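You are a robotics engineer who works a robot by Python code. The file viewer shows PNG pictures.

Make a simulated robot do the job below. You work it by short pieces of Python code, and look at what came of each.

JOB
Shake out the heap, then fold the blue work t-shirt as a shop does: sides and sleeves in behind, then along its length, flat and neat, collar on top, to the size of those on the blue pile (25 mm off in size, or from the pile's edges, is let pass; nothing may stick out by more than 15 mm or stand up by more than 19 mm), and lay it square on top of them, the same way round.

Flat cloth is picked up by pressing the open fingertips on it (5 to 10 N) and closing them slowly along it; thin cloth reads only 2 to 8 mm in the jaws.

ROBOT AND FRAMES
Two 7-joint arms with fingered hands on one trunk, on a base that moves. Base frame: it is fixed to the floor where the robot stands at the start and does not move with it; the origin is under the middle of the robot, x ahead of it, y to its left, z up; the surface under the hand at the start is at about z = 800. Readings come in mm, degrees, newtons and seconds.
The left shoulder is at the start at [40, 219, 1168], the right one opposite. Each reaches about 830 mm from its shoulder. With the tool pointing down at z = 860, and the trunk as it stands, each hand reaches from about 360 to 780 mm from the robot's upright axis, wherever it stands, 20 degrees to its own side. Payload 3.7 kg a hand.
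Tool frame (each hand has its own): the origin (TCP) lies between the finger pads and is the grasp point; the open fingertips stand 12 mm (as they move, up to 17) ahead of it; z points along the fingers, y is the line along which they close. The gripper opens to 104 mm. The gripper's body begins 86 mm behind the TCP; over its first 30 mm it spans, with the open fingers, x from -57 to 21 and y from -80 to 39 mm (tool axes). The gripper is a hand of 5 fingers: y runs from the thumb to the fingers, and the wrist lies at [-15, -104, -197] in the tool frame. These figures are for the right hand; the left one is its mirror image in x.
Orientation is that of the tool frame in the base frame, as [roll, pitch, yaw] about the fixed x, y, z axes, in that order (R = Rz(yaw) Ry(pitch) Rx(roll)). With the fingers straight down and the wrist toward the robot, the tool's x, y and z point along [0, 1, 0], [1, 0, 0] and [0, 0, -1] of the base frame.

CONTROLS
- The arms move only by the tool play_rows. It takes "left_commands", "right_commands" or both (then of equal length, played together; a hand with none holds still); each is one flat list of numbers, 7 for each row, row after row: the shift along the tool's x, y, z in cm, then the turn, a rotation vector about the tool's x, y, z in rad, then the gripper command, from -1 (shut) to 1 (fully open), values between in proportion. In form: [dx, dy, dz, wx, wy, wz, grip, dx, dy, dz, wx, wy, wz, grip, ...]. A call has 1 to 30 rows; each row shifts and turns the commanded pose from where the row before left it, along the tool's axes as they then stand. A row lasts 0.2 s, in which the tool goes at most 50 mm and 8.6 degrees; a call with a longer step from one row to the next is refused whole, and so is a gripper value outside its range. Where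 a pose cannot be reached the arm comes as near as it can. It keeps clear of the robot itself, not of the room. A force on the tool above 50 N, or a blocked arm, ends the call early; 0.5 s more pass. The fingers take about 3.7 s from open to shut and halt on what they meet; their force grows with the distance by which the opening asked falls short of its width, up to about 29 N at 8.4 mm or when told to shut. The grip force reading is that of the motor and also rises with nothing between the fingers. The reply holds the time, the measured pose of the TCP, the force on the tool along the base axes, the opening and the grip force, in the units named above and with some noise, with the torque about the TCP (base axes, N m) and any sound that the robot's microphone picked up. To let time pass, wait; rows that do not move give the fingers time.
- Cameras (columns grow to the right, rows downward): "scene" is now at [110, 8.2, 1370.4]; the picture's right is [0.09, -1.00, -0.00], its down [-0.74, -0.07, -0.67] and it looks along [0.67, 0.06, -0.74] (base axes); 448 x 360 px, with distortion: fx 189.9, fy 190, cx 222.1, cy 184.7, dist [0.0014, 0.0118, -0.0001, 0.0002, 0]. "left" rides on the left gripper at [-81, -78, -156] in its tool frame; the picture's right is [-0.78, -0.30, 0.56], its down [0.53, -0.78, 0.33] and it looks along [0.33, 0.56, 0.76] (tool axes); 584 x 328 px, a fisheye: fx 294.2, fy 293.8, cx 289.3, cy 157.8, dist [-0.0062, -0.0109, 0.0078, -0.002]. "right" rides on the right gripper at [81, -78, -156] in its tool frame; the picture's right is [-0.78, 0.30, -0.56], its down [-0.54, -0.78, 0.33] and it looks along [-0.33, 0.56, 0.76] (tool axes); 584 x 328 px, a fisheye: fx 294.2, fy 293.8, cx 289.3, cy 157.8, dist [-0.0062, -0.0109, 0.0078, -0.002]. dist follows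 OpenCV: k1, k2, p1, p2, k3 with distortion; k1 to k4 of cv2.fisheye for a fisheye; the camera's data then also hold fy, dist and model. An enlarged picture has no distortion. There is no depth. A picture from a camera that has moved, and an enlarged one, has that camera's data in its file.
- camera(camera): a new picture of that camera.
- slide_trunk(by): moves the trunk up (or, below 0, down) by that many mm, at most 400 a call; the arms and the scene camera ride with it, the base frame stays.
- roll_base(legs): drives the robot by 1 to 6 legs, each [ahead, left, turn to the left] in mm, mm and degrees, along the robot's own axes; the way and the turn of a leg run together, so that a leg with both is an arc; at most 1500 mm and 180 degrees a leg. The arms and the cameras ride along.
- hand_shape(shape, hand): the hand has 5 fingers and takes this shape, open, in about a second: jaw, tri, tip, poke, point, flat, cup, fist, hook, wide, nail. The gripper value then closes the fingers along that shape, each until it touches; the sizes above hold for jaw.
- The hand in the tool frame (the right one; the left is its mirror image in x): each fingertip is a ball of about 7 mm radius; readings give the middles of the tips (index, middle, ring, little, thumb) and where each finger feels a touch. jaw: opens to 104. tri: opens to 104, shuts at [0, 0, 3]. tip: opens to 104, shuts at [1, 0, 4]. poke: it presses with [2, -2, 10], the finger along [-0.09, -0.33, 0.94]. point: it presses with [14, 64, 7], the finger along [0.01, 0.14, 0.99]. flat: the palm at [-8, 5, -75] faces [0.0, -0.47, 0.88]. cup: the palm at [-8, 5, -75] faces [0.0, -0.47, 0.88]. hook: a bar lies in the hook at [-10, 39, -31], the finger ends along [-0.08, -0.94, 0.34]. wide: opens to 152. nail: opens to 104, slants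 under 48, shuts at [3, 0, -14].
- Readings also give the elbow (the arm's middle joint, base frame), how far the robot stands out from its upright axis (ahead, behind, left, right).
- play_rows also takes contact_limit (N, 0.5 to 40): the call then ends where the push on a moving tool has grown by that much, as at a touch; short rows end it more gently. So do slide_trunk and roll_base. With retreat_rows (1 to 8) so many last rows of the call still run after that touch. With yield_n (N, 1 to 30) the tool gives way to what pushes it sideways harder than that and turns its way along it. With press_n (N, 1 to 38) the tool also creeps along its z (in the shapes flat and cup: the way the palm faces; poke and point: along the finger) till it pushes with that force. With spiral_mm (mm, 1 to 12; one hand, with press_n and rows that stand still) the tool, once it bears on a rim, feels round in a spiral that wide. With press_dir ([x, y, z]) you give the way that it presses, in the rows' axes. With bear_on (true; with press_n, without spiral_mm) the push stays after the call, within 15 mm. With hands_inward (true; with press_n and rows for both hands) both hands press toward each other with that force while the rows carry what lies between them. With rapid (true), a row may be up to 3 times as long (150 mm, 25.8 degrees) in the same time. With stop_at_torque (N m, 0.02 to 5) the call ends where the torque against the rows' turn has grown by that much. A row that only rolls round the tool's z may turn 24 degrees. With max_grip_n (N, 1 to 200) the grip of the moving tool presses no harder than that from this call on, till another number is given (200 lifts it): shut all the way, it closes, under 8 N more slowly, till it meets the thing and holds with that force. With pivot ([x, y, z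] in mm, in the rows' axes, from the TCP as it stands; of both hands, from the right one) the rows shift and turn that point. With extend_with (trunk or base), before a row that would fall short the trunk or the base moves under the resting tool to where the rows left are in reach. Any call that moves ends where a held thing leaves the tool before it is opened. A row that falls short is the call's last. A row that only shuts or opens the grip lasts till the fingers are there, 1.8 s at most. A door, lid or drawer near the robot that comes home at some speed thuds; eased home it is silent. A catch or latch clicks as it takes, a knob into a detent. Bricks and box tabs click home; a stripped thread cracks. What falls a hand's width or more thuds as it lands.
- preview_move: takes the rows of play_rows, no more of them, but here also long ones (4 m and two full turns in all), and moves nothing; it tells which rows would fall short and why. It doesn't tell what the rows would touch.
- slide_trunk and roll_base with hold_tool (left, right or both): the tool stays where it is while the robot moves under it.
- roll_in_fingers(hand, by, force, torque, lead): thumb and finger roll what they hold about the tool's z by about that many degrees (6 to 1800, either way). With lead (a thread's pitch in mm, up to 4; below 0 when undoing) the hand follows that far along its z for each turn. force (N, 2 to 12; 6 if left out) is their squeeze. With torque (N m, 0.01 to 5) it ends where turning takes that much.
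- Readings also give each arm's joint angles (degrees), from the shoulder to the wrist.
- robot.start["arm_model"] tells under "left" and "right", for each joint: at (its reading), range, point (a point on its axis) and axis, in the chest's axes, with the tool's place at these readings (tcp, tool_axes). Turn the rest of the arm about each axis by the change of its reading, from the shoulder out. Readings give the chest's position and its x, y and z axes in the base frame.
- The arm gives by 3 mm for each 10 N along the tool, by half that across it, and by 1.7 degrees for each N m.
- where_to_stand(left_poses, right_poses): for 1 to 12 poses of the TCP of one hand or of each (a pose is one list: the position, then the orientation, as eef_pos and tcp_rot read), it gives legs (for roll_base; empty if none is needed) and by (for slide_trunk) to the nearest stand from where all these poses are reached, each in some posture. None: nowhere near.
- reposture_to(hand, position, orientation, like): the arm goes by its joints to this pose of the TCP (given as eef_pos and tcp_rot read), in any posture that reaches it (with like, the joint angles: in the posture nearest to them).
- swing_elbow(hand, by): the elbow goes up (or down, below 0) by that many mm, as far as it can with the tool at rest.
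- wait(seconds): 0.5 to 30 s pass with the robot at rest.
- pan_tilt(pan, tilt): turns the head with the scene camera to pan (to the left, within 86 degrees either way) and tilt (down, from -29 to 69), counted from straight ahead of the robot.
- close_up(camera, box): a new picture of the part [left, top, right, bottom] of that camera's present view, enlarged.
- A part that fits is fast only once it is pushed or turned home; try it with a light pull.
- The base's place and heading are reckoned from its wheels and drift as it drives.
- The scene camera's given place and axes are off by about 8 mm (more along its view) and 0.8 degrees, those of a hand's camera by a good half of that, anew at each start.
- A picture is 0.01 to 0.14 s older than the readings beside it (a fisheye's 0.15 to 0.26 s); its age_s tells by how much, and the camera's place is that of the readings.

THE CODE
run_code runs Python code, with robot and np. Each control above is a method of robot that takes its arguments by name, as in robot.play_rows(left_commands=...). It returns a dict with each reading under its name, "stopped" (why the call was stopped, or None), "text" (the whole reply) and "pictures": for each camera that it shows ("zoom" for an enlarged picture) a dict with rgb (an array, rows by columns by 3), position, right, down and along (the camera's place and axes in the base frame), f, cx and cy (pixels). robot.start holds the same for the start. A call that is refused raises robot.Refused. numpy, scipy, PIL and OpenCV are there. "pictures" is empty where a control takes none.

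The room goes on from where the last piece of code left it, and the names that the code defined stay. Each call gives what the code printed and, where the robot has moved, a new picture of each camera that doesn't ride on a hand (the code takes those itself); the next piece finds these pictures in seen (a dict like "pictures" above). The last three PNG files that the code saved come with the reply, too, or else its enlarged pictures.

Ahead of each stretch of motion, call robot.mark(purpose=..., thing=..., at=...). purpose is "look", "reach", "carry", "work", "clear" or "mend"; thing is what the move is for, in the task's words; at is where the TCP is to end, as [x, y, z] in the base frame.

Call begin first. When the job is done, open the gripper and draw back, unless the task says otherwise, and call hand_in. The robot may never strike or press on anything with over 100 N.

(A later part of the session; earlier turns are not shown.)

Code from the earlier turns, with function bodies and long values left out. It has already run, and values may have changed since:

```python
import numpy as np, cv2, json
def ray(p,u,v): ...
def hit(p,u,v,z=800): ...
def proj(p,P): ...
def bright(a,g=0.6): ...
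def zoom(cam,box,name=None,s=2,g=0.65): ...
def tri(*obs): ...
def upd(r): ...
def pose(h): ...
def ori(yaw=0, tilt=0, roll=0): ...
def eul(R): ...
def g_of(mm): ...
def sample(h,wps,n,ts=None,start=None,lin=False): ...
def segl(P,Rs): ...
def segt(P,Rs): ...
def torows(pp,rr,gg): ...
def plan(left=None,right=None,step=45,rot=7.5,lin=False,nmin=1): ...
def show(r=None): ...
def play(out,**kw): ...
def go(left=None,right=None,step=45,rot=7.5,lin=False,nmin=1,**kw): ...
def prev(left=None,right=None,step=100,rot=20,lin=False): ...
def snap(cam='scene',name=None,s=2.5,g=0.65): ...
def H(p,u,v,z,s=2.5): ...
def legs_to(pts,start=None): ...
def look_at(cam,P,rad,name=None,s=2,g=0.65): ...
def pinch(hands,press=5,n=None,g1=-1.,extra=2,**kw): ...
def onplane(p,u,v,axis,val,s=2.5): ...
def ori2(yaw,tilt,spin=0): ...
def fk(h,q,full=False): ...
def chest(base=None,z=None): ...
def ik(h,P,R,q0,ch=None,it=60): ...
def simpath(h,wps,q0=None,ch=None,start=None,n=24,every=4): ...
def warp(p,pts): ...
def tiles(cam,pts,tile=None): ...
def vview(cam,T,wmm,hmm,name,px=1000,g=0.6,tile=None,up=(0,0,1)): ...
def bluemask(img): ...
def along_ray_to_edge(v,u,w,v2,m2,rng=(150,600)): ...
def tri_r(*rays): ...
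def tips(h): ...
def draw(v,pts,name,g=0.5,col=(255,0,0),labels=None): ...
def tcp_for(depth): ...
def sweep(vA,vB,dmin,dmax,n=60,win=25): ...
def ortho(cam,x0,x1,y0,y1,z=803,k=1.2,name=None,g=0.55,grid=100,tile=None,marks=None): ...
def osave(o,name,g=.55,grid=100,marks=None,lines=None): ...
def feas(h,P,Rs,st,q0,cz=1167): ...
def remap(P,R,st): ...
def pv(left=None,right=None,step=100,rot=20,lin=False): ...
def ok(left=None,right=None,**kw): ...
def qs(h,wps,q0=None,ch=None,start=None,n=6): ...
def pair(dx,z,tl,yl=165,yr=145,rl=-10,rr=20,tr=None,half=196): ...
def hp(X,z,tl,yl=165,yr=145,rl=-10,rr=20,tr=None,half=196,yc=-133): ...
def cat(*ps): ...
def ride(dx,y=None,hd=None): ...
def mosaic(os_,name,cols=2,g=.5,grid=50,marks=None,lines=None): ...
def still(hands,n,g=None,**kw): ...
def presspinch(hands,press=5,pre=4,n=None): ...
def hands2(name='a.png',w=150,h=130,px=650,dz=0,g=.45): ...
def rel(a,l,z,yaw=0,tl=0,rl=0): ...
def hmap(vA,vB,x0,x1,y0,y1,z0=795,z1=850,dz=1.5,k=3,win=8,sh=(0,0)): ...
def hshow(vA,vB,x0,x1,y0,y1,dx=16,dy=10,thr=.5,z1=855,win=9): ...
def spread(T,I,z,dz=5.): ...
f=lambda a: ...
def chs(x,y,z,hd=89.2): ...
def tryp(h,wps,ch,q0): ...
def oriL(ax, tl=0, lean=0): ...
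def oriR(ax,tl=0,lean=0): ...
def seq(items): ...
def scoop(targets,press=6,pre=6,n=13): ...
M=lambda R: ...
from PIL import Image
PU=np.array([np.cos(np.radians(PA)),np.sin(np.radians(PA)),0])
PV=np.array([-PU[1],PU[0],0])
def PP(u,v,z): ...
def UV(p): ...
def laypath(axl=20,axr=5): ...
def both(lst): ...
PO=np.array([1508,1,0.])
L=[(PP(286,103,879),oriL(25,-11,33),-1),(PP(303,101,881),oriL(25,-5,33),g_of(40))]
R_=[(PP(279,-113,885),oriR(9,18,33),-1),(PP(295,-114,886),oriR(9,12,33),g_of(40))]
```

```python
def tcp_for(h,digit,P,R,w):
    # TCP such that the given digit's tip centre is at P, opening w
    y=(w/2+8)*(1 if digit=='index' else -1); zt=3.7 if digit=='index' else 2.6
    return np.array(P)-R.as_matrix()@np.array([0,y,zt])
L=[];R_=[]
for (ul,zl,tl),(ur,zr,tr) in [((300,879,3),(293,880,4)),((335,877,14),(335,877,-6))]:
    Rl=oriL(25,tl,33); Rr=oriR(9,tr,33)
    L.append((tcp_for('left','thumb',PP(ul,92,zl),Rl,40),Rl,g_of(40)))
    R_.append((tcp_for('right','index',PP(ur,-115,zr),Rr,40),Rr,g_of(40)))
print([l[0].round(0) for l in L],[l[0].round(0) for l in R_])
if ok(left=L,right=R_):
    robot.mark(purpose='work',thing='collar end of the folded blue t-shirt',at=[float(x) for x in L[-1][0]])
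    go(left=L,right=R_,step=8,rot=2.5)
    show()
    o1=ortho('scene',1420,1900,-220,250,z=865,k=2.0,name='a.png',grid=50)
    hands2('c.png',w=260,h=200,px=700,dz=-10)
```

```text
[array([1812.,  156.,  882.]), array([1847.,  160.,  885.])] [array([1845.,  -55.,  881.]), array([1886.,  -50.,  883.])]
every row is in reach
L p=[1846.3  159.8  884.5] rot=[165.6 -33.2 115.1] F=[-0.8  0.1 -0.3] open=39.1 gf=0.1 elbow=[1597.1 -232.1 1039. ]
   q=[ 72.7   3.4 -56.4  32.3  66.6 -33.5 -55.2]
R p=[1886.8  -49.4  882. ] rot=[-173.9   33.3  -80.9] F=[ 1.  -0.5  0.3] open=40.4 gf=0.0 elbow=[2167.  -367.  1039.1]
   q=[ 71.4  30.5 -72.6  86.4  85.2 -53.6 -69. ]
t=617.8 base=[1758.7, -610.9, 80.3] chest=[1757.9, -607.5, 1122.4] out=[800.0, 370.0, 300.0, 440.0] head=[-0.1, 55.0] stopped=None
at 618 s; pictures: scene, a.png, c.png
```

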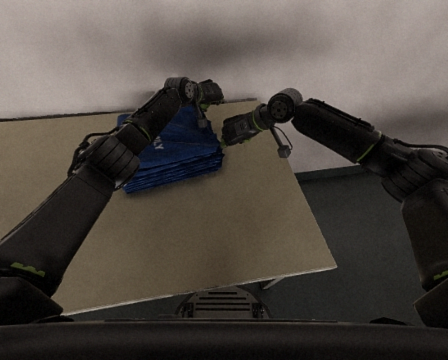

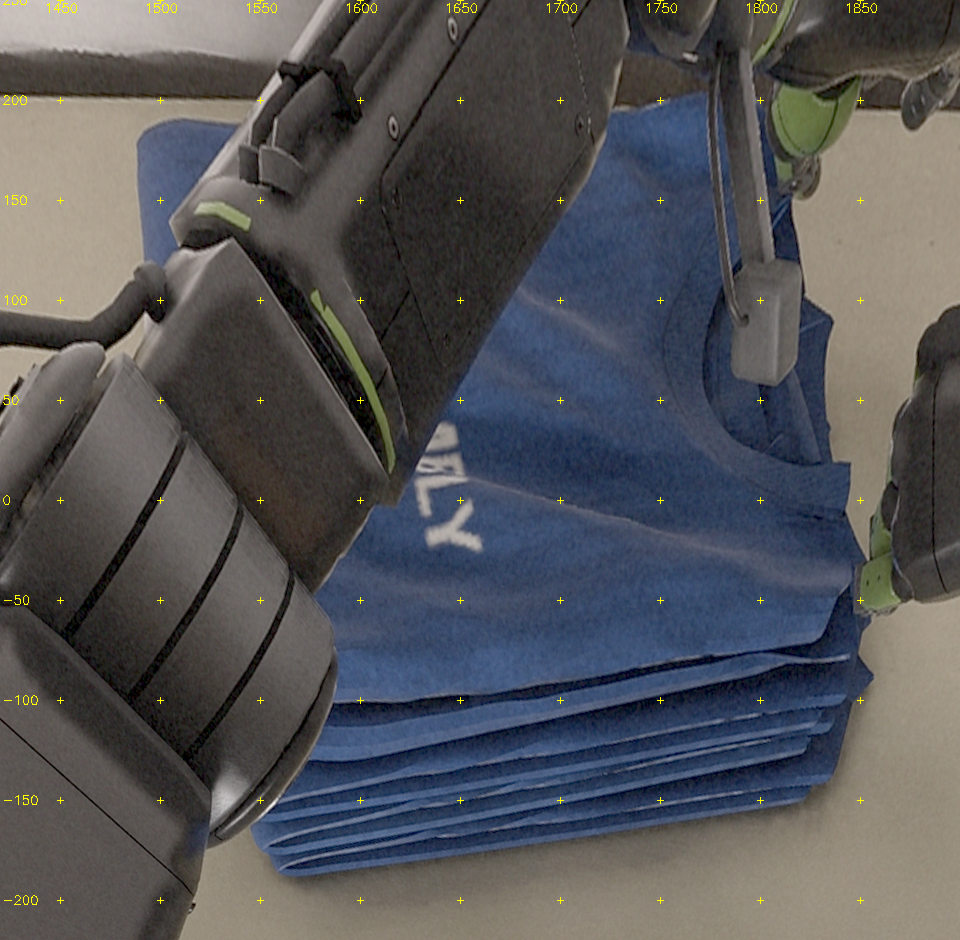

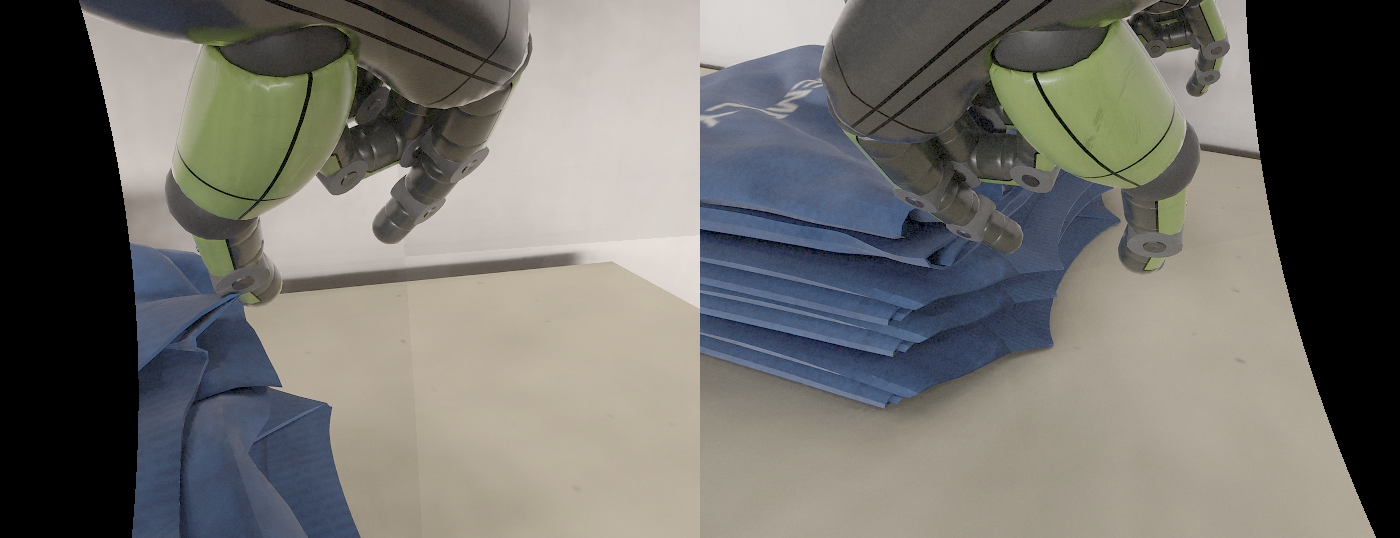

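```python
pl,Rl=pose('left'); pr,Rr=pose('right')
L=[(pl+[8,0,30],Rl,g_of(40)),(np.array([1790,140,1000.]),oriL(25,10,28),g_of(40)),(np.array([1600,110,1070.]),oriL(25,5,15),g_of(40))]
R_=[(pr+[10,-2,25],Rr,g_of(40)),(np.array([1920,-60,960.]),oriR(5,-3,28),g_of(40)),(np.array([1930,-70,1010.]),oriR(0,0,22),g_of(40))]
if ok(left=L,right=R_):
    robot.mark(purpose='clear',thing='folded blue t-shirt on the blue pile',at=[float(x) for x in L[-1][0]])
    go(left=L,right=R_,step=30)
    show()
    vL1=ortho('left',1420,1900,-220,250,z=870,k=2.0,name='a.png',grid=50)
    vR1=ortho('right',1420,1900,-220,250,z=870,k=2.0,name='b.png',grid=50)
    vS1=ortho('scene',1420,1900,-220,250,z=870,k=2.0,name='c.png',grid=50)
    print(vL1['cam'],vR1['cam'])
```

```text
every row is in reach
L p=[1599.7  110.1 1071. ] rot=[175.1 -15.  115. ] F=[ 0.   0.1 -0.1] open=39.1 gf=0.1 elbow=[1445.  -233.9 1133. ]
   q=[ 89.6  31.3 -49.5  46.   81.5 -79.  -50.8]
R p=[1928.3  -69.4 1010.2] rot=[-179.7   22.   -89.6] F=[ 1.2 -0.3  0.4] open=41.2 gf=0.0 elbow=[2183.8 -366.2 1107.1]
   q=[ 85.4  33.6 -67.5  82.4 101.5 -71.2 -60.7]
t=621.7 base=[1758.6, -610.9, 80.3] chest=[1756.5, -607.6, 1121.4] out=[730.0, 370.0, 450.0, 460.0] head=[-0.1, 55.0] stopped=None
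[1566.2  -34.4 1193.6] [2005.8 -202.9 1125.1]
at 622 s; pictures: scene, a.png, b.png, c.png
```

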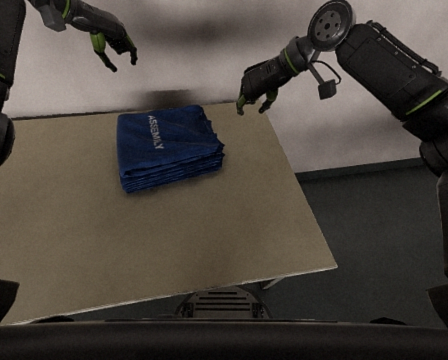

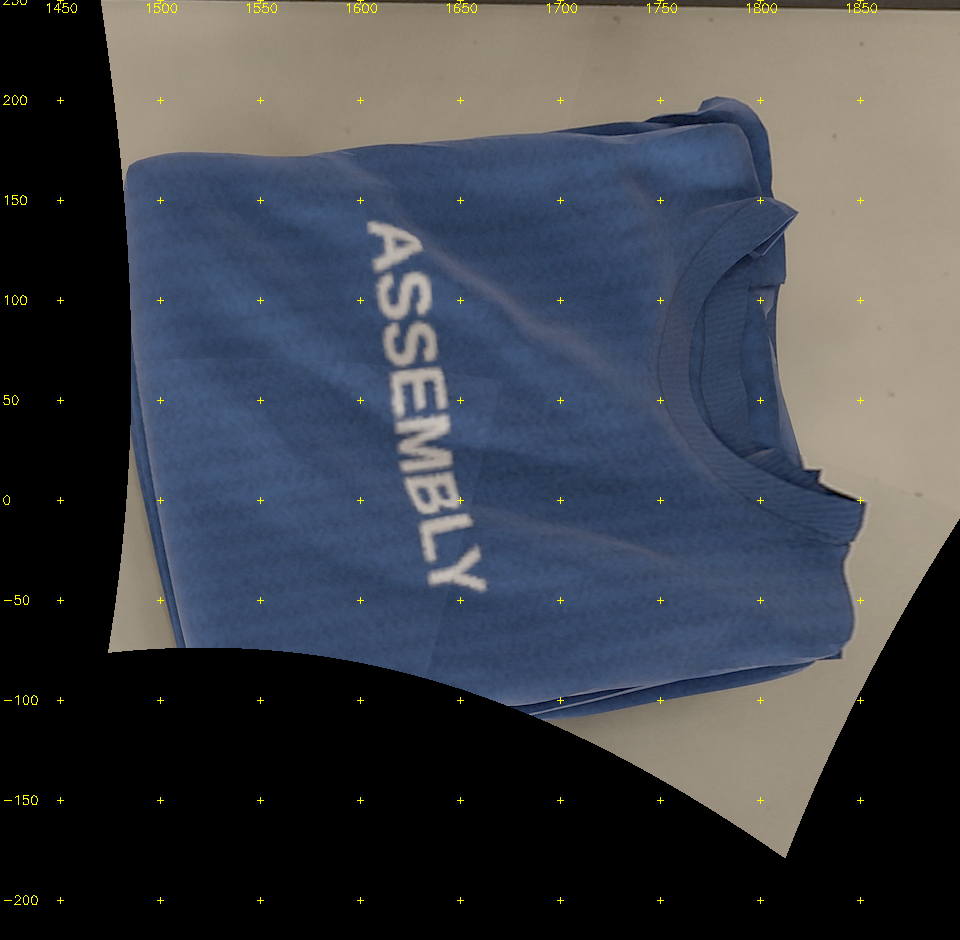

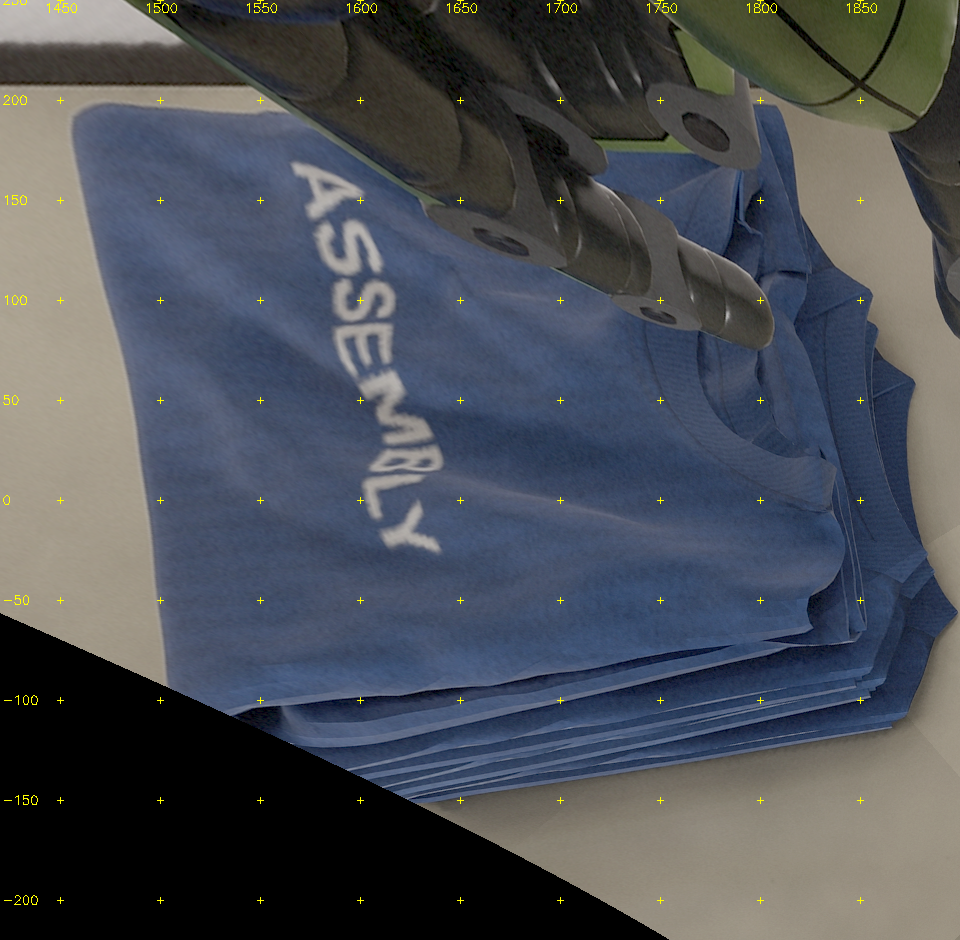

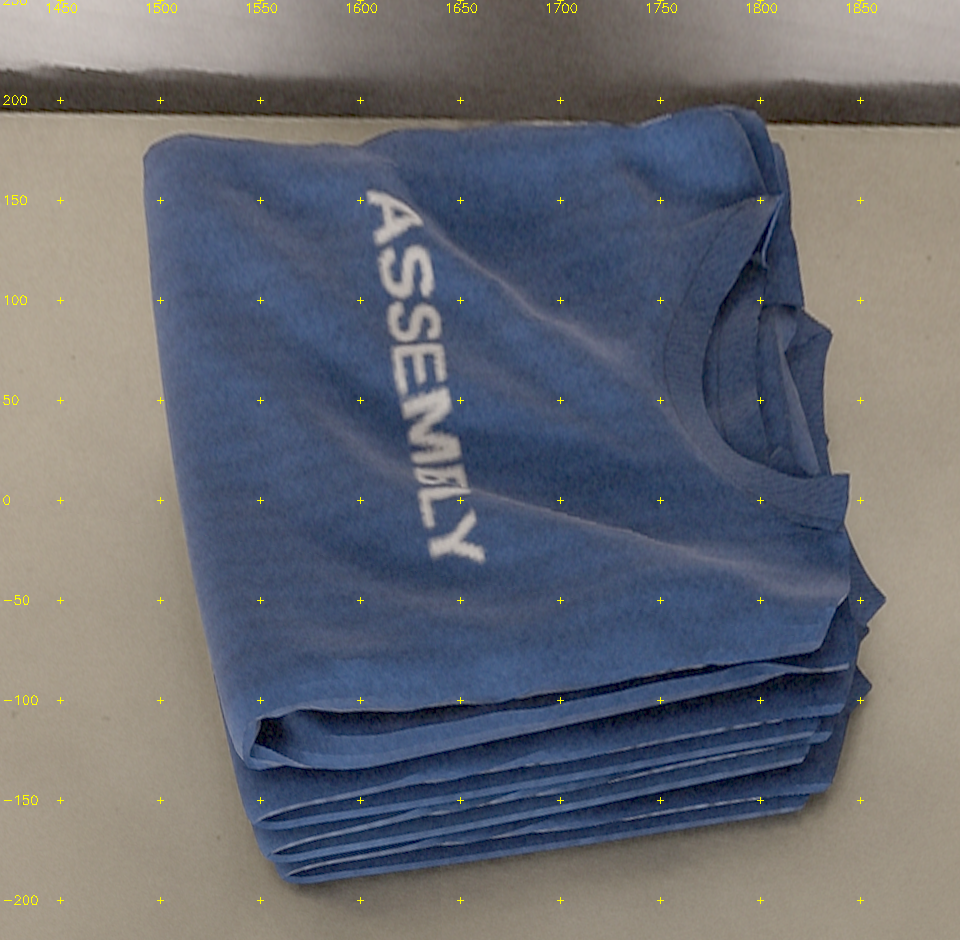

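```python
import cv2
tl_=[ortho(c,1860,2090,-200,330,z=799,k=1.8,grid=50,tile=200) for c in ['scene','left','right']]
def enh(o):
    g=o['rgb'].astype(np.float32); g=g.mean(2) if g.ndim==3 else g
    g1=cv2.GaussianBlur(g,(0,0),2.0); g2=cv2.GaussianBlur(g,(0,0),14)
    return np.clip(128+(g1-g2)/(g2+1e-3)*1800,0,255).astype(np.uint8)
im=np.concatenate([enh(o) for o in tl_],1)
im=cv2.cvtColor(im,cv2.COLOR_GRAY2RGB)
W=tl_[0]['rgb'].shape[1]
for i in range(3):
    for x in range(1900,2090,50):
        for y in range(-200,330,50):
            cv2.drawMarker(im,(int(i*W+(x-1860)*1.8),int((330-y)*1.8)),(255,255,0),cv2.MARKER_CROSS,6,1)
Image.fromarray(im).save('a.png'); print(W, im.shape)
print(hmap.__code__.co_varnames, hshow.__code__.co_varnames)
```

```text
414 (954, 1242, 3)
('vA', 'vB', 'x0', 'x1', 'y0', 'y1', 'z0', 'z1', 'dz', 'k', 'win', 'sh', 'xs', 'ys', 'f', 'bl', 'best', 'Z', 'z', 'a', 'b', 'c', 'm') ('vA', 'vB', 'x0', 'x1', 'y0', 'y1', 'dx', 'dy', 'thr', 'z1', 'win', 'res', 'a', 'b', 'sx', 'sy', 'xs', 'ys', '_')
at 622 s; pictures: a.png
```

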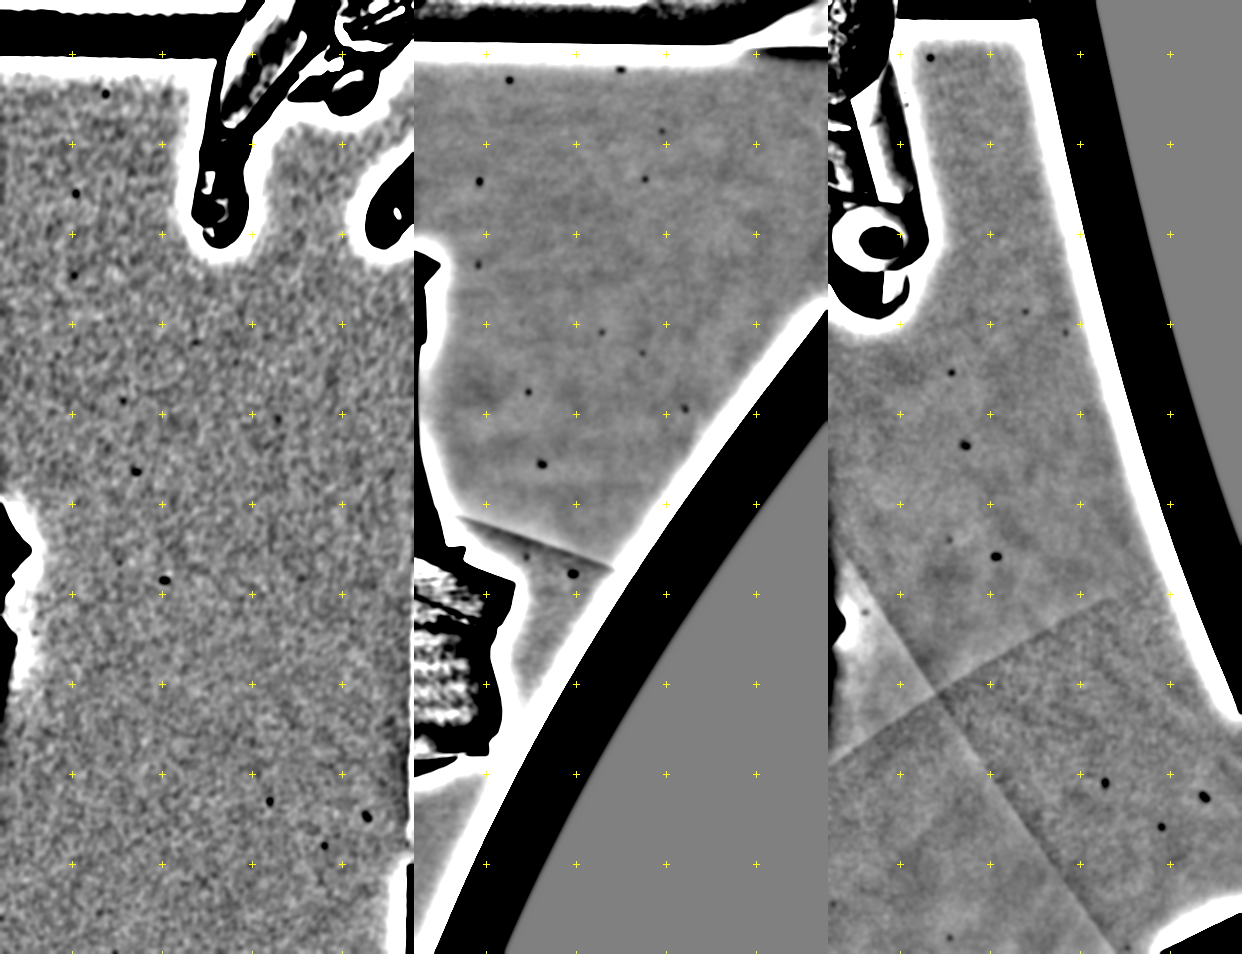

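```python
X0,X1,Y0,Y1=1250,2090,-440,420
K=2.0
W3={c:ortho(c,X0,X1,Y0,Y1,z=799,k=K,grid=50,tile=170) for c in ['scene','left','right']}
from scipy import ndimage as ndi
def specks(o,thr):
    rgb=o['rgb'].astype(np.float32); g=rgb.mean(2)
    table=(cv2.GaussianBlur(rgb[...,0]-rgb[...,2],(0,0),6)>0.12*cv2.GaussianBlur(g,(0,0),6))&(g>5)
    table=ndi.binary_erosion(table,iterations=14)
    g1=cv2.GaussianBlur(g,(0,0),2.5); g2=cv2.GaussianBlur(g,(0,0),9)
    d=(g2-g1)/(g2+1e-3)
    mx=(ndi.maximum_filter(d,21)==d)&(d>thr)&table
    ii,jj=np.nonzero(mx)
    return np.c_[o['x0']+jj/o['k'],o['y1']-ii/o['k'],d[ii,jj]]
SP={c:specks(W3[c],0.035 if c=='scene' else 0.025) for c in W3}
for c in SP: print(c,len(SP[c]))
def match(a,b,off,r=9):
    out=[]
    for p in a:
        d=np.linalg.norm(b[:,:2]-p[:2]-off,axis=1); j=d.argmin()
        if d[j]<r: out.append([*p[:2],*(b[j,:2]-p[:2]),p[2]*100,b[j,2]*100])
    return np.array(out)
mL=match(SP['scene'],SP['left'],np.array([-5,5])); mR=match(SP['scene'],SP['right'],np.array([0,13]),r=11)
print(mL);print(mR)
im=np.concatenate([cv2.resize((np.clip(W3[c]['rgb']/255.,0,1)**0.6*255).astype(np.uint8),None,fx=0.3,fy=0.3,interpolation=cv2.INTER_AREA) for c in W3],1)
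Image.fromarray(im).save('a.png'); print(W3['scene']['rgb'].dtype,W3['scene']['rgb'].max())
```

```text
scene 264
left 141
right 191
[[1652.5  411.    -5.5   -0.5    6.5   12.3]
 [1722.5  411.    -8.     1.5    4.1   17. ]
 [1639.5  407.5   -8.5    5.     8.     6.6]
 [1628.   404.   -13.5    6.5    4.4    4.6]
 [1663.   404.    -6.     7.5    5.5   10.3]
 [1605.   403.     2.5    8.     5.5    4.7]
 [1673.5  403.    -8.5    8.5    4.1   10.6]
 [1687.5  402.5   -7.5    9.5    6.1    9.3]
 [1657.   398.5  -11.     0.     5.7    3.6]
 [1648.5  396.5   -2.5    2.     3.6    3.6]
 [1615.5  395.5   -4.5    1.     5.8    3.4]
 [1659.   385.5   -8.5    2.     7.9    2.8]
 [1649.   384.     1.5    3.5    4.4    2.8]
 [1629.5  382.5   -7.     4.     5.9    2.6]
 [1727.   382.5  -10.    12.     6.9    4.1]
 [1676.5  379.    -1.5    3.    11.4    2.6]
 [1683.5  374.    -8.5    8.     6.2    2.6]
 [1659.   369.5    3.5    4.5    5.6    3.4]
 [1707.   365.5   -4.     9.     6.9    3.6]
 [1661.   361.     1.     2.5    8.2    2.7]
 [1632.   360.5   -4.    -1.     6.     3.5]
 [1699.   357.5   -0.5    7.     7.3    4.4]
 [1646.   355.5   -2.     5.     6.     3.2]
 [1683.5  352.    -4.     4.     7.1    2.6]
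 [1712.   351.5   -5.     4.     5.5    3.6]
 [1637.5  350.    -9.5    9.5    5.9    3.5]
 [1602.5  340.    -7.5   -2.5    3.8   16.3]
 [1671.   340.   -11.     7.     6.1    5. ]
 [1620.   337.5    2.    -0.5    7.3   10.7]
 [1689.5  336.    -5.    12.     8.     3. ]
 [1641.   332.   -10.    -1.5    4.5    5.2]
 [1701.   329.5  -12.     5.5    9.2    6.4]
 [1484.   327.5   -3.5   12.5   24.7   41.2]
 [1598.5  326.    -3.5   11.5    3.9   16.3]
 [1655.   325.    -8.     4.5    5.3    4.4]
 [1995.5  325.     0.     5.5   31.4   37.1]
 [1675.5  323.5   -3.5    5.5   11.     6.2]
 [1745.   323.    -6.    11.5    5.1   19.2]
 [1947.   321.    -5.5   11.5   34.6   32.8]
 [1939.   320.5   -5.5   12.    34.8   32.9]
 [1648.5  320.    -1.5    9.5    5.9    4.4]
 [1701.   320.    -1.     7.    10.4    5.4]
 [1901.5  319.    -3.5   13.5   23.7   32.9]
 [1631.   318.5    0.    12.     9.3    5.2]
 [1983.5  318.    -2.5   13.5   24.5   32.2]
 [2011.5  317.5   -3.5   13.5    6.1   37.6]
 [2025.5  317.    -4.    13.5   45.6   38.4]
 [1709.5  316.    -9.5   11.     7.3    5.4]
 [1484.5  309.    -3.     6.5   55.6   60.6]
 [1494.   309.   -12.5    6.5   62.7   60.6]
 [1517.   308.5   -0.5    6.5   58.9   57.8]
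 [1555.5  308.    -0.5    6.5   51.7   52.3]
 [1592.5  306.5    1.5    7.    37.    49.3]
 [1815.5  304.5   -6.     6.    67.1   49. ]
 [1920.5  302.    -8.5    7.    54.1   48.9]
 [1936.5  302.   -10.5    7.    58.8   49.4]
 [1951.   302.   -10.5    7.    55.8   52. ]
 [1965.5  302.    -7.     6.5   53.    52. ]
 [2012.5  299.    -8.5    9.    14.8   54.5]
 [1982.5  293.5   -8.    -2.    61.1    8.1]
 [1828.5  292.    -7.5    8.5    5.2    5.4]
 [1980.   285.    -5.5    6.5   54.9    8.1]
 [1918.5  278.    -6.     7.5    7.3    9.6]
 [1996.5  248.     1.     9.5   43.6    3.3]
 [1902.   223.    -6.     6.5   10.4    9.6]
 [1968.5  140.    -4.     5.5    4.     3.3]
 [1928.5  108.    -5.     4.5    7.8    5.8]
 [2014.    98.    -3.5    4.5    5.4    4.4]
 [1935.5   68.5   -4.5    3.5   10.9    9. ]
 [1925.5   17.5   -3.     3.     4.4    3.9]
 [1951.5    8.5   -3.5    2.5   16.4   14.9]
 [1860.5 -180.5   -4.     0.     3.7    3. ]]
[[1687.5  402.5   -5.5    5.5    6.1    6.5]
 [1680.5  395.5    1.5   12.5    3.8    6.5]
 [1690.   393.     5.5   15.5    4.1    3.5]
 [1666.5  391.5    7.5   11.     5.4    4.7]
 [1659.   385.5   -1.    12.     7.9   11.5]
 [1703.5  385.5   -1.     9.5    8.8    5.4]
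 [1649.   384.     9.    13.5    4.4   11.5]
 [1692.5  382.5   -3.5   15.5    7.4    3.4]
 [1753.   381.5    8.    14.     4.8    8.4]
 [1676.5  379.     3.5   21.5   11.4    5. ]
 [1722.5  374.    -2.5    6.     4.8    5.9]
 [1659.   369.5    8.5   18.5    5.6   18.4]
 [1707.   365.5    0.     4.5    6.9    4.5]
 [1793.5  363.     0.5    5.     4.3   11. ]
 [1681.5  360.     6.    12.     7.1   20.2]
 [1813.5  358.    -5.5   13.5    4.3    6.1]
 [1699.   357.5    8.    12.5    7.3    4.5]
 [1683.5  352.     4.    20.     7.1   20.2]
 [1712.   351.5   -5.    18.5    5.5    4.5]
 [1723.5  351.     4.5   14.5    4.6    5.7]
 [1741.5  351.    -4.5    6.5    4.3    5.7]
 [1798.5  351.     1.     8.5    4.     6.1]
 [1825.5  349.5   -9.5   11.     3.7    5.8]
 [1702.5  344.5   -4.5   16.     6.9   20.3]
 [1417.   328.     4.    17.    52.1   11.5]
 [1430.5  327.5    1.5   17.    55.2   11.3]
 [1452.   326.5    2.5   18.5   30.    21.5]
 [1439.5  326.    -7.5   18.5   44.7   11.3]
 [1495.   326.     7.     6.5   32.    10.1]
 [1717.5  326.    -0.5   15.5    8.    24. ]
 [1505.   325.    -3.     7.5   25.1   10.1]
 [1583.5  323.    -3.    15.    10.9    9. ]
 [1960.5  318.5    2.     2.5   31.7   50.8]
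 [1839.   317.     4.    21.5   27.     4. ]
 [1852.5  316.5    3.    21.    22.3    6.7]
 [1709.5  316.     8.5    6.5    7.3    3.9]
 [1484.5  309.     8.5   11.    55.6    7. ]
 [1494.   309.    -1.    11.    62.7    7. ]
 [1517.   308.5   -2.5    3.    58.9    9.7]
 [1887.5  302.5    4.5    5.5   57.2   47.8]
 [1920.5  302.     1.5   19.5   54.1   52.1]
 [1936.5  302.    -4.    19.5   58.8   50.7]
 [1951.   302.    -1.5   19.    55.8   52.3]
 [1965.5  302.    -3.    19.    53.    50.8]
 [1828.5  292.    -7.     6.5    5.2    8.7]
 [1923.   288.    -6.5    9.5    3.6   10.5]
 [1918.5  278.    -2.    19.5    7.3   10.5]
 [1902.   223.     2.    23.    10.4    9.5]
 [1968.5  140.     0.5   17.     4.     5. ]
 [1928.5  108.     0.    15.     7.8    5.6]
 [1935.5   68.5    1.    14.    10.9    9.6]
 [1925.5   17.5    2.    12.5    4.4    3.4]
 [1951.5    8.5    1.5   12.5   16.4   13. ]
 [1880.   -21.5    0.    11.5    6.     4.6]
 [2009.5 -115.     4.    10.5   11.8   10.6]
 [2063.5 -123.5    5.5   11.    13.9   11.5]
 [1748.  -129.     2.    11.5    6.6    3.4]
 [1763.5 -131.    -5.    16.5    6.4    2.6]
 [2040.  -139.     5.    10.    10.1    8.8]
 [1590.  -155.5    2.5   11.     5.2    3.4]
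 [1593.5 -165.5   -1.    21.     4.6    3.4]
 [1860.5 -180.5    2.     8.     3.7    3.4]
 [1749.5 -193.5    1.     7.     4.6    2.9]
 [1924.  -199.     3.     8.     6.5    3.7]
 [2020.5 -205.     5.5    8.5    4.3    2.9]
 [2005.5 -214.     5.     8.5    3.9    2.7]
 [1922.  -266.     4.5    7.5    5.6    5.8]]
uint8 205
at 622 s; pictures: a.png
```

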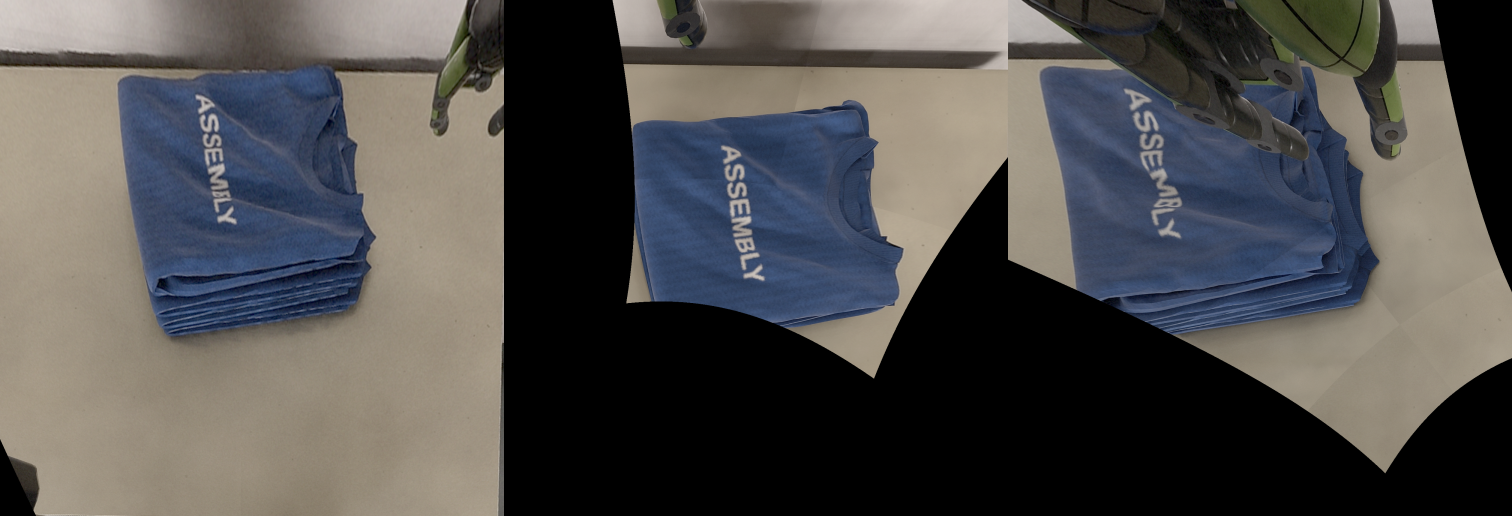

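```python
from scipy.optimize import least_squares
from scipy.spatial.transform import Rotation as Rot
class View:
    def __init__(s,o):
        s.o=o; s.C=np.array(o['cam'],float); s.r=np.zeros(3); s.t=np.zeros(3)
        s.g=o['rgb'].astype(np.float32).mean(2)
    def plane(s,P,r=None,t=None):
        r=s.r if r is None else r; t=s.t if t is None else t
        d=(np.asarray(P,float)-s.C-t)@Rot.from_rotvec(r).as_matrix().T
        k=(s.o['z']-s.C[2])/d[...,2]
        return s.C[:2]+d[...,:2]*k[...,None]
    def ray(s,xy):
        d=np.array([xy[0],xy[1],s.o['z']])-s.C
        return s.C+s.t, Rot.from_rotvec(s.r).as_matrix().T@d
    def samp(s,P,img=None):
        q=s.plane(P); img=s.g if img is None else img
        return cv2.remap(img,((q[...,0]-s.o['x0'])*s.o['k']).astype(np.float32),((s.o['y1']-q[...,1])*s.o['k']).astype(np.float32),cv2.INTER_LINEAR)
V={c:View(W3[c]) for c in W3}
spL=np.array([(1828.5,292,-7.5,8.5),(1918.5,278,-6,7.5),(1902,223,-6,6.5),(1968.5,140,-4,5.5),(1928.5,108,-5,4.5),(2014,98,-3.5,4.5),(1935.5,68.5,-4.5,3.5),(1925.5,17.5,-3,3),(1951.5,8.5,-3.5,2.5)])
spR=np.array([(1918.5,278,-2,19.5),(1968.5,140,.5,17),(1928.5,108,0,15),(1935.5,68.5,1,14),(1925.5,17.5,2,12.5),(1951.5,8.5,1.5,12.5),(1880,-21.5,0,11.5),(2009.5,-115,4,10.5),(2063.5,-123.5,5.5,11),(2040,-139,5,10),(1860.5,-180.5,2,8),(1749.5,-193.5,1,7),(1924,-199,3,8),(2020.5,-205,5.5,8.5),(1922,-266,4.5,7.5)])
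def grid(x0,x1,y0,y1,z,k=2):
    xs=np.arange(x0,x1,1/k); ys=np.arange(y1,y0,-1/k); X,Y=np.meshgrid(xs,ys); return np.stack([X,Y,np.full_like(X,z)],-1)
def hp(a,s1=1.0,s2=8): 
    b=cv2.GaussianBlur(a,(0,0),s2); return (cv2.GaussianBlur(a,(0,0),s1)-b)/(b+2)
def patchmatch(c,x,y,z,h=14,m=16):
    a=hp(V['scene'].samp(grid(x-h,x+h,y-h,y+h,z))); b=hp(V[c].samp(grid(x-h-m,x+h+m,y-h-m,y+h+m,z)))
    r=cv2.matchTemplate(b,a,cv2.TM_CCOEFF_NORMED); _,mx,_,lc=cv2.minMaxLoc(r)
    return V[c].plane([x+lc[0]/2-m,y-(lc[1]/2-m),z]),mx
obs=[]
for (x,y,z) in [(1622,125,888),(1627,100,888),(1631,75,888),(1635,50,888),(1640,25,888),(1648,-20,888),(1655,-45,888),(1838,-8,876)]:
    o={'scene':V['scene'].plane([x,y,z])}; sc=[]
    for c in ['left','right']:
        q,s_=patchmatch(c,x,y,z); sc.append(round(s_,2))
        if s_>0.55: o[c]=q
    print(x,y,sc); 
    if len(o)>1: obs.append((np.array([x,y,z],float),o))
def res(p):
    cal={'scene':(np.zeros(3),np.zeros(3)),'left':(p[0:3]/100,p[3:6]),'right':(p[6:9]/100,p[9:12])}
    e=[p[0:3]/1.5,p[6:9]/1.5,p[3:6]/8,p[9:12]/8]
    for c,sp in [('left',spL),('right',spR)]:
        e.append(((V[c].plane(np.c_[sp[:,:2],np.full(len(sp),799.)],*cal[c])-sp[:,:2]-sp[:,2:])/0.7).ravel())
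    e.append([(V['left'].plane([1520,308,799.],*cal['left'])[1]-308-6.5)/1.5])
    for i,(P,o) in enumerate(obs):
        for c in o: e.append((V[c].plane(p[12+3*i:15+3*i],*cal[c])-o[c])/1.0)
    return np.concatenate(e)
s=least_squares(res,np.r_[np.zeros(12),np.concatenate([o[0] for o in obs])],loss='soft_l1')
print(s.x[:12].round(2), np.abs(s.fun).max(), np.std(s.fun)); print(s.x[12:].reshape(-1,3))
V['left'].r=s.x[0:3]/100;V['left'].t=s.x[3:6];V['right'].r=s.x[6:9]/100;V['right'].t=s.x[9:12]
```

```text
1622 125 [0.87, 0.78]
1627 100 [0.9, 0.78]
1631 75 [0.91, 0.8]
1635 50 [0.84, 0.77]
1640 25 [0.49, 0.59]
1648 -20 [0.74, 0.74]
1655 -45 [0.87, 0.87]
1838 -8 [0.48, 0.29]
[-0.1  0.5  0.7  7.9  0.2 -8.7  0.5 -0.   0.9 -4.8 -7.2 -5.6] 1.5129561823684008 0.5036614120171926
[[1622.8  121.7  890.1]
 [1626.5  102.1  886.4]
 [1629.4   80.7  883.6]
 [1633.9   54.1  884.8]
 [1636.9   37.5  878.4]
 [1647.3  -17.4  886. ]
 [1654.5  -41.2  885.2]]
at 622 s; pictures: none, as the robot has not moved
```

```python
def sweep(V,x0,x1,y0,y1,zs,k=2,win=9,pairs=(('scene','left'),('scene','right'),('left','right'))):
    C=[]
    for z in zs:
        P=grid(x0,x1,y0,y1,z,k)
        I={};Mk={}
        for c in V:
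            a=V[c].samp(P); I[c]=hp(a,1.2,9)
            col=V[c].samp(P,V[c].o['rgb']).astype(np.float32)
            blue=cv2.GaussianBlur(col[...,2]-col[...,0],(0,0),5)>4
            Mk[c]=(ndi.binary_erosion(a>3,iterations=6)&blue).astype(np.float32)
        num=0;den=0
        bl=lambda a: cv2.GaussianBlur(a,(0,0),win*k/1.5)
        for a,b in pairs:
            n=bl(I[a]*I[b])/np.sqrt(bl(I[a]**2)*bl(I[b]**2)+1e-12); m=Mk[a]*Mk[b]
            num=num+n*m; den=den+m
        C.append(num/np.maximum(den,1.3))
    C=np.array(C); return zs[C.argmax(0)],C.max(0)
zs=np.arange(838,915,1.5)
hx0,hx1,hy0,hy1=1460,1880,-160,220
Z,Q=sweep(V,hx0,hx1,hy0,hy1,zs)
def showH(Z,Q,name,lo=850,hi=905,thr=0.2,k=2):
    cm=cv2.applyColorMap(np.clip((Z-lo)/(hi-lo)*255,0,255).astype(np.uint8),cv2.COLORMAP_TURBO)[...,::-1].copy()
    cm[Q<thr]=40
    cm=cv2.resize(cm,None,fx=1.4,fy=1.4,interpolation=cv2.INTER_NEAREST); kk=k*1.4
    for x in range(hx0+10,hx1,20):
        for y in range(hy0+10,hy1,20):
            i=int((hy1-y)*k);j=int((x-hx0)*k)
            if Q[i,j]>thr: cv2.putText(cm,'%d'%(Z[i,j]-800),(int((x-hx0)*kk)-10,int((hy1-y)*kk)+5),0,0.45,(0,0,0),1,cv2.LINE_AA)
    pl=np.array([(1533,-141),(1845,-83),(1865,-25),(1837,115),(1793,187),(1484,130)],float)
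    cv2.polylines(cm,[np.c_[(pl[:,0]-hx0)*kk,(hy1-pl[:,1])*kk].astype(np.int32)],True,(255,255,255),1)
    for x in range(1500,hx1,50): cv2.putText(cm,str(x),(int((x-hx0)*kk)-18,14),0,0.45,(255,255,0),1)
    for y in range(-150,hy1,50): cv2.putText(cm,str(y),(0,int((hy1-y)*kk)+5),0,0.45,(255,255,0),1)
    Image.fromarray(cm).save(name)
showH(Z,Q,'a.png')
```

```text
at 622 s; pictures: a.png
```

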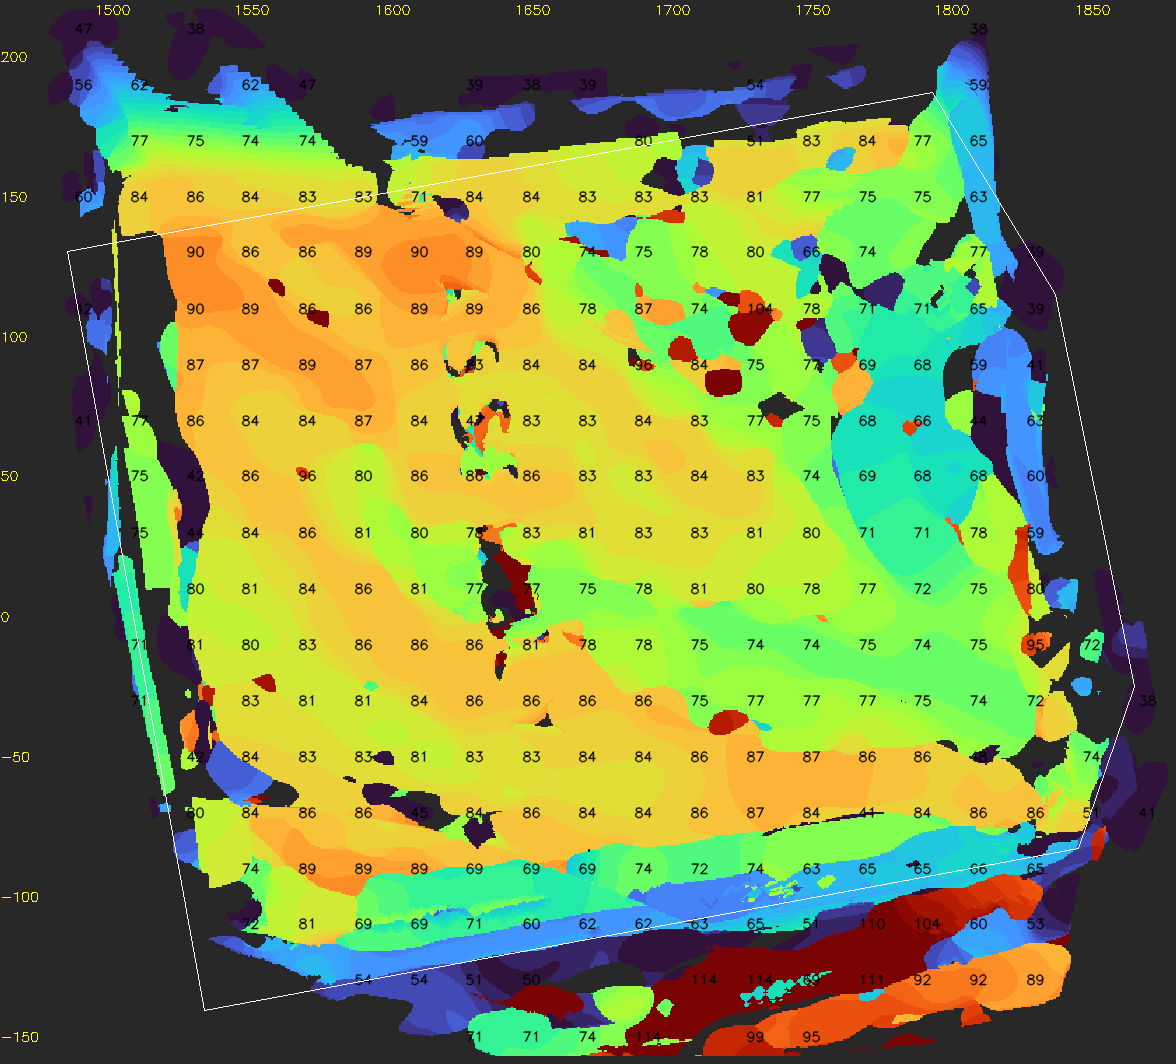

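```python
pileOut=np.array([(1533,-143),(1845,-82),(1852,-35),(1865,-22),(1842,45),(1837,120),(1810,138),(1793,188),(1700,171),(1580,140),(1484,127)],float)
def uvview(v,z,name=None,u0=-50,u1=380,v0=-190,v1=190,k=2.0,out=True):
    us=np.arange(u0,u1,1/k); vs=np.arange(v1,v0,-1/k); U_,V_=np.meshgrid(us,vs)
    P=PO+U_[...,None]*PU+V_[...,None]*PV+np.array([0,0,z])
    im=(np.clip(v.samp(P,v.o['rgb'])/255.,0,1)**0.55*255).astype(np.uint8).copy()
    if out:
        q=np.array([UV(p) for p in pileOut]); cv2.polylines(im,[np.c_[(q[:,0]-u0)*k,(v1-q[:,1])*k].astype(np.int32)],True,(255,60,60),1,cv2.LINE_AA)
    for u in range(0,u1,50):
        cv2.putText(im,str(u),(int((u-u0)*k)-10,12),0,0.4,(255,255,0),1)
        for w in range(-150,v1,50): cv2.drawMarker(im,(int((u-u0)*k),int((v1-w)*k)),(255,255,0),cv2.MARKER_CROSS,6,1)
    for w in range(-150,v1,50): cv2.putText(im,str(w),(0,int((v1-w)*k)+4),0,0.4,(255,255,0),1)
    if name: Image.fromarray(im).save(name)
    return im
print(np.array([UV(p) for p in pileOut]))
Image.fromarray(np.concatenate([uvview(V['left'],883),uvview(V['left'],863)],1)).save('a.png')
Image.fromarray(np.concatenate([uvview(V['scene'],883),uvview(V['scene'],861)],1)).save('b.png')
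Image.fromarray(np.concatenate([uvview(V['right'],883),uvview(V['right'],861)],1)).save('c.png')
```

```text
[[  -1.9 -146.1]
 [ 316.  -143.6]
 [ 331.5  -98.7]
 [ 346.7  -88.3]
 [ 336.4  -18.2]
 [ 345.3   56.4]
 [ 322.    79.1]
 [ 314.5  131.4]
 [ 220.   131.8]
 [  96.3  123.4]
 [  -0.4  128.3]]
at 622 s; pictures: a.png, b.png, c.png
```

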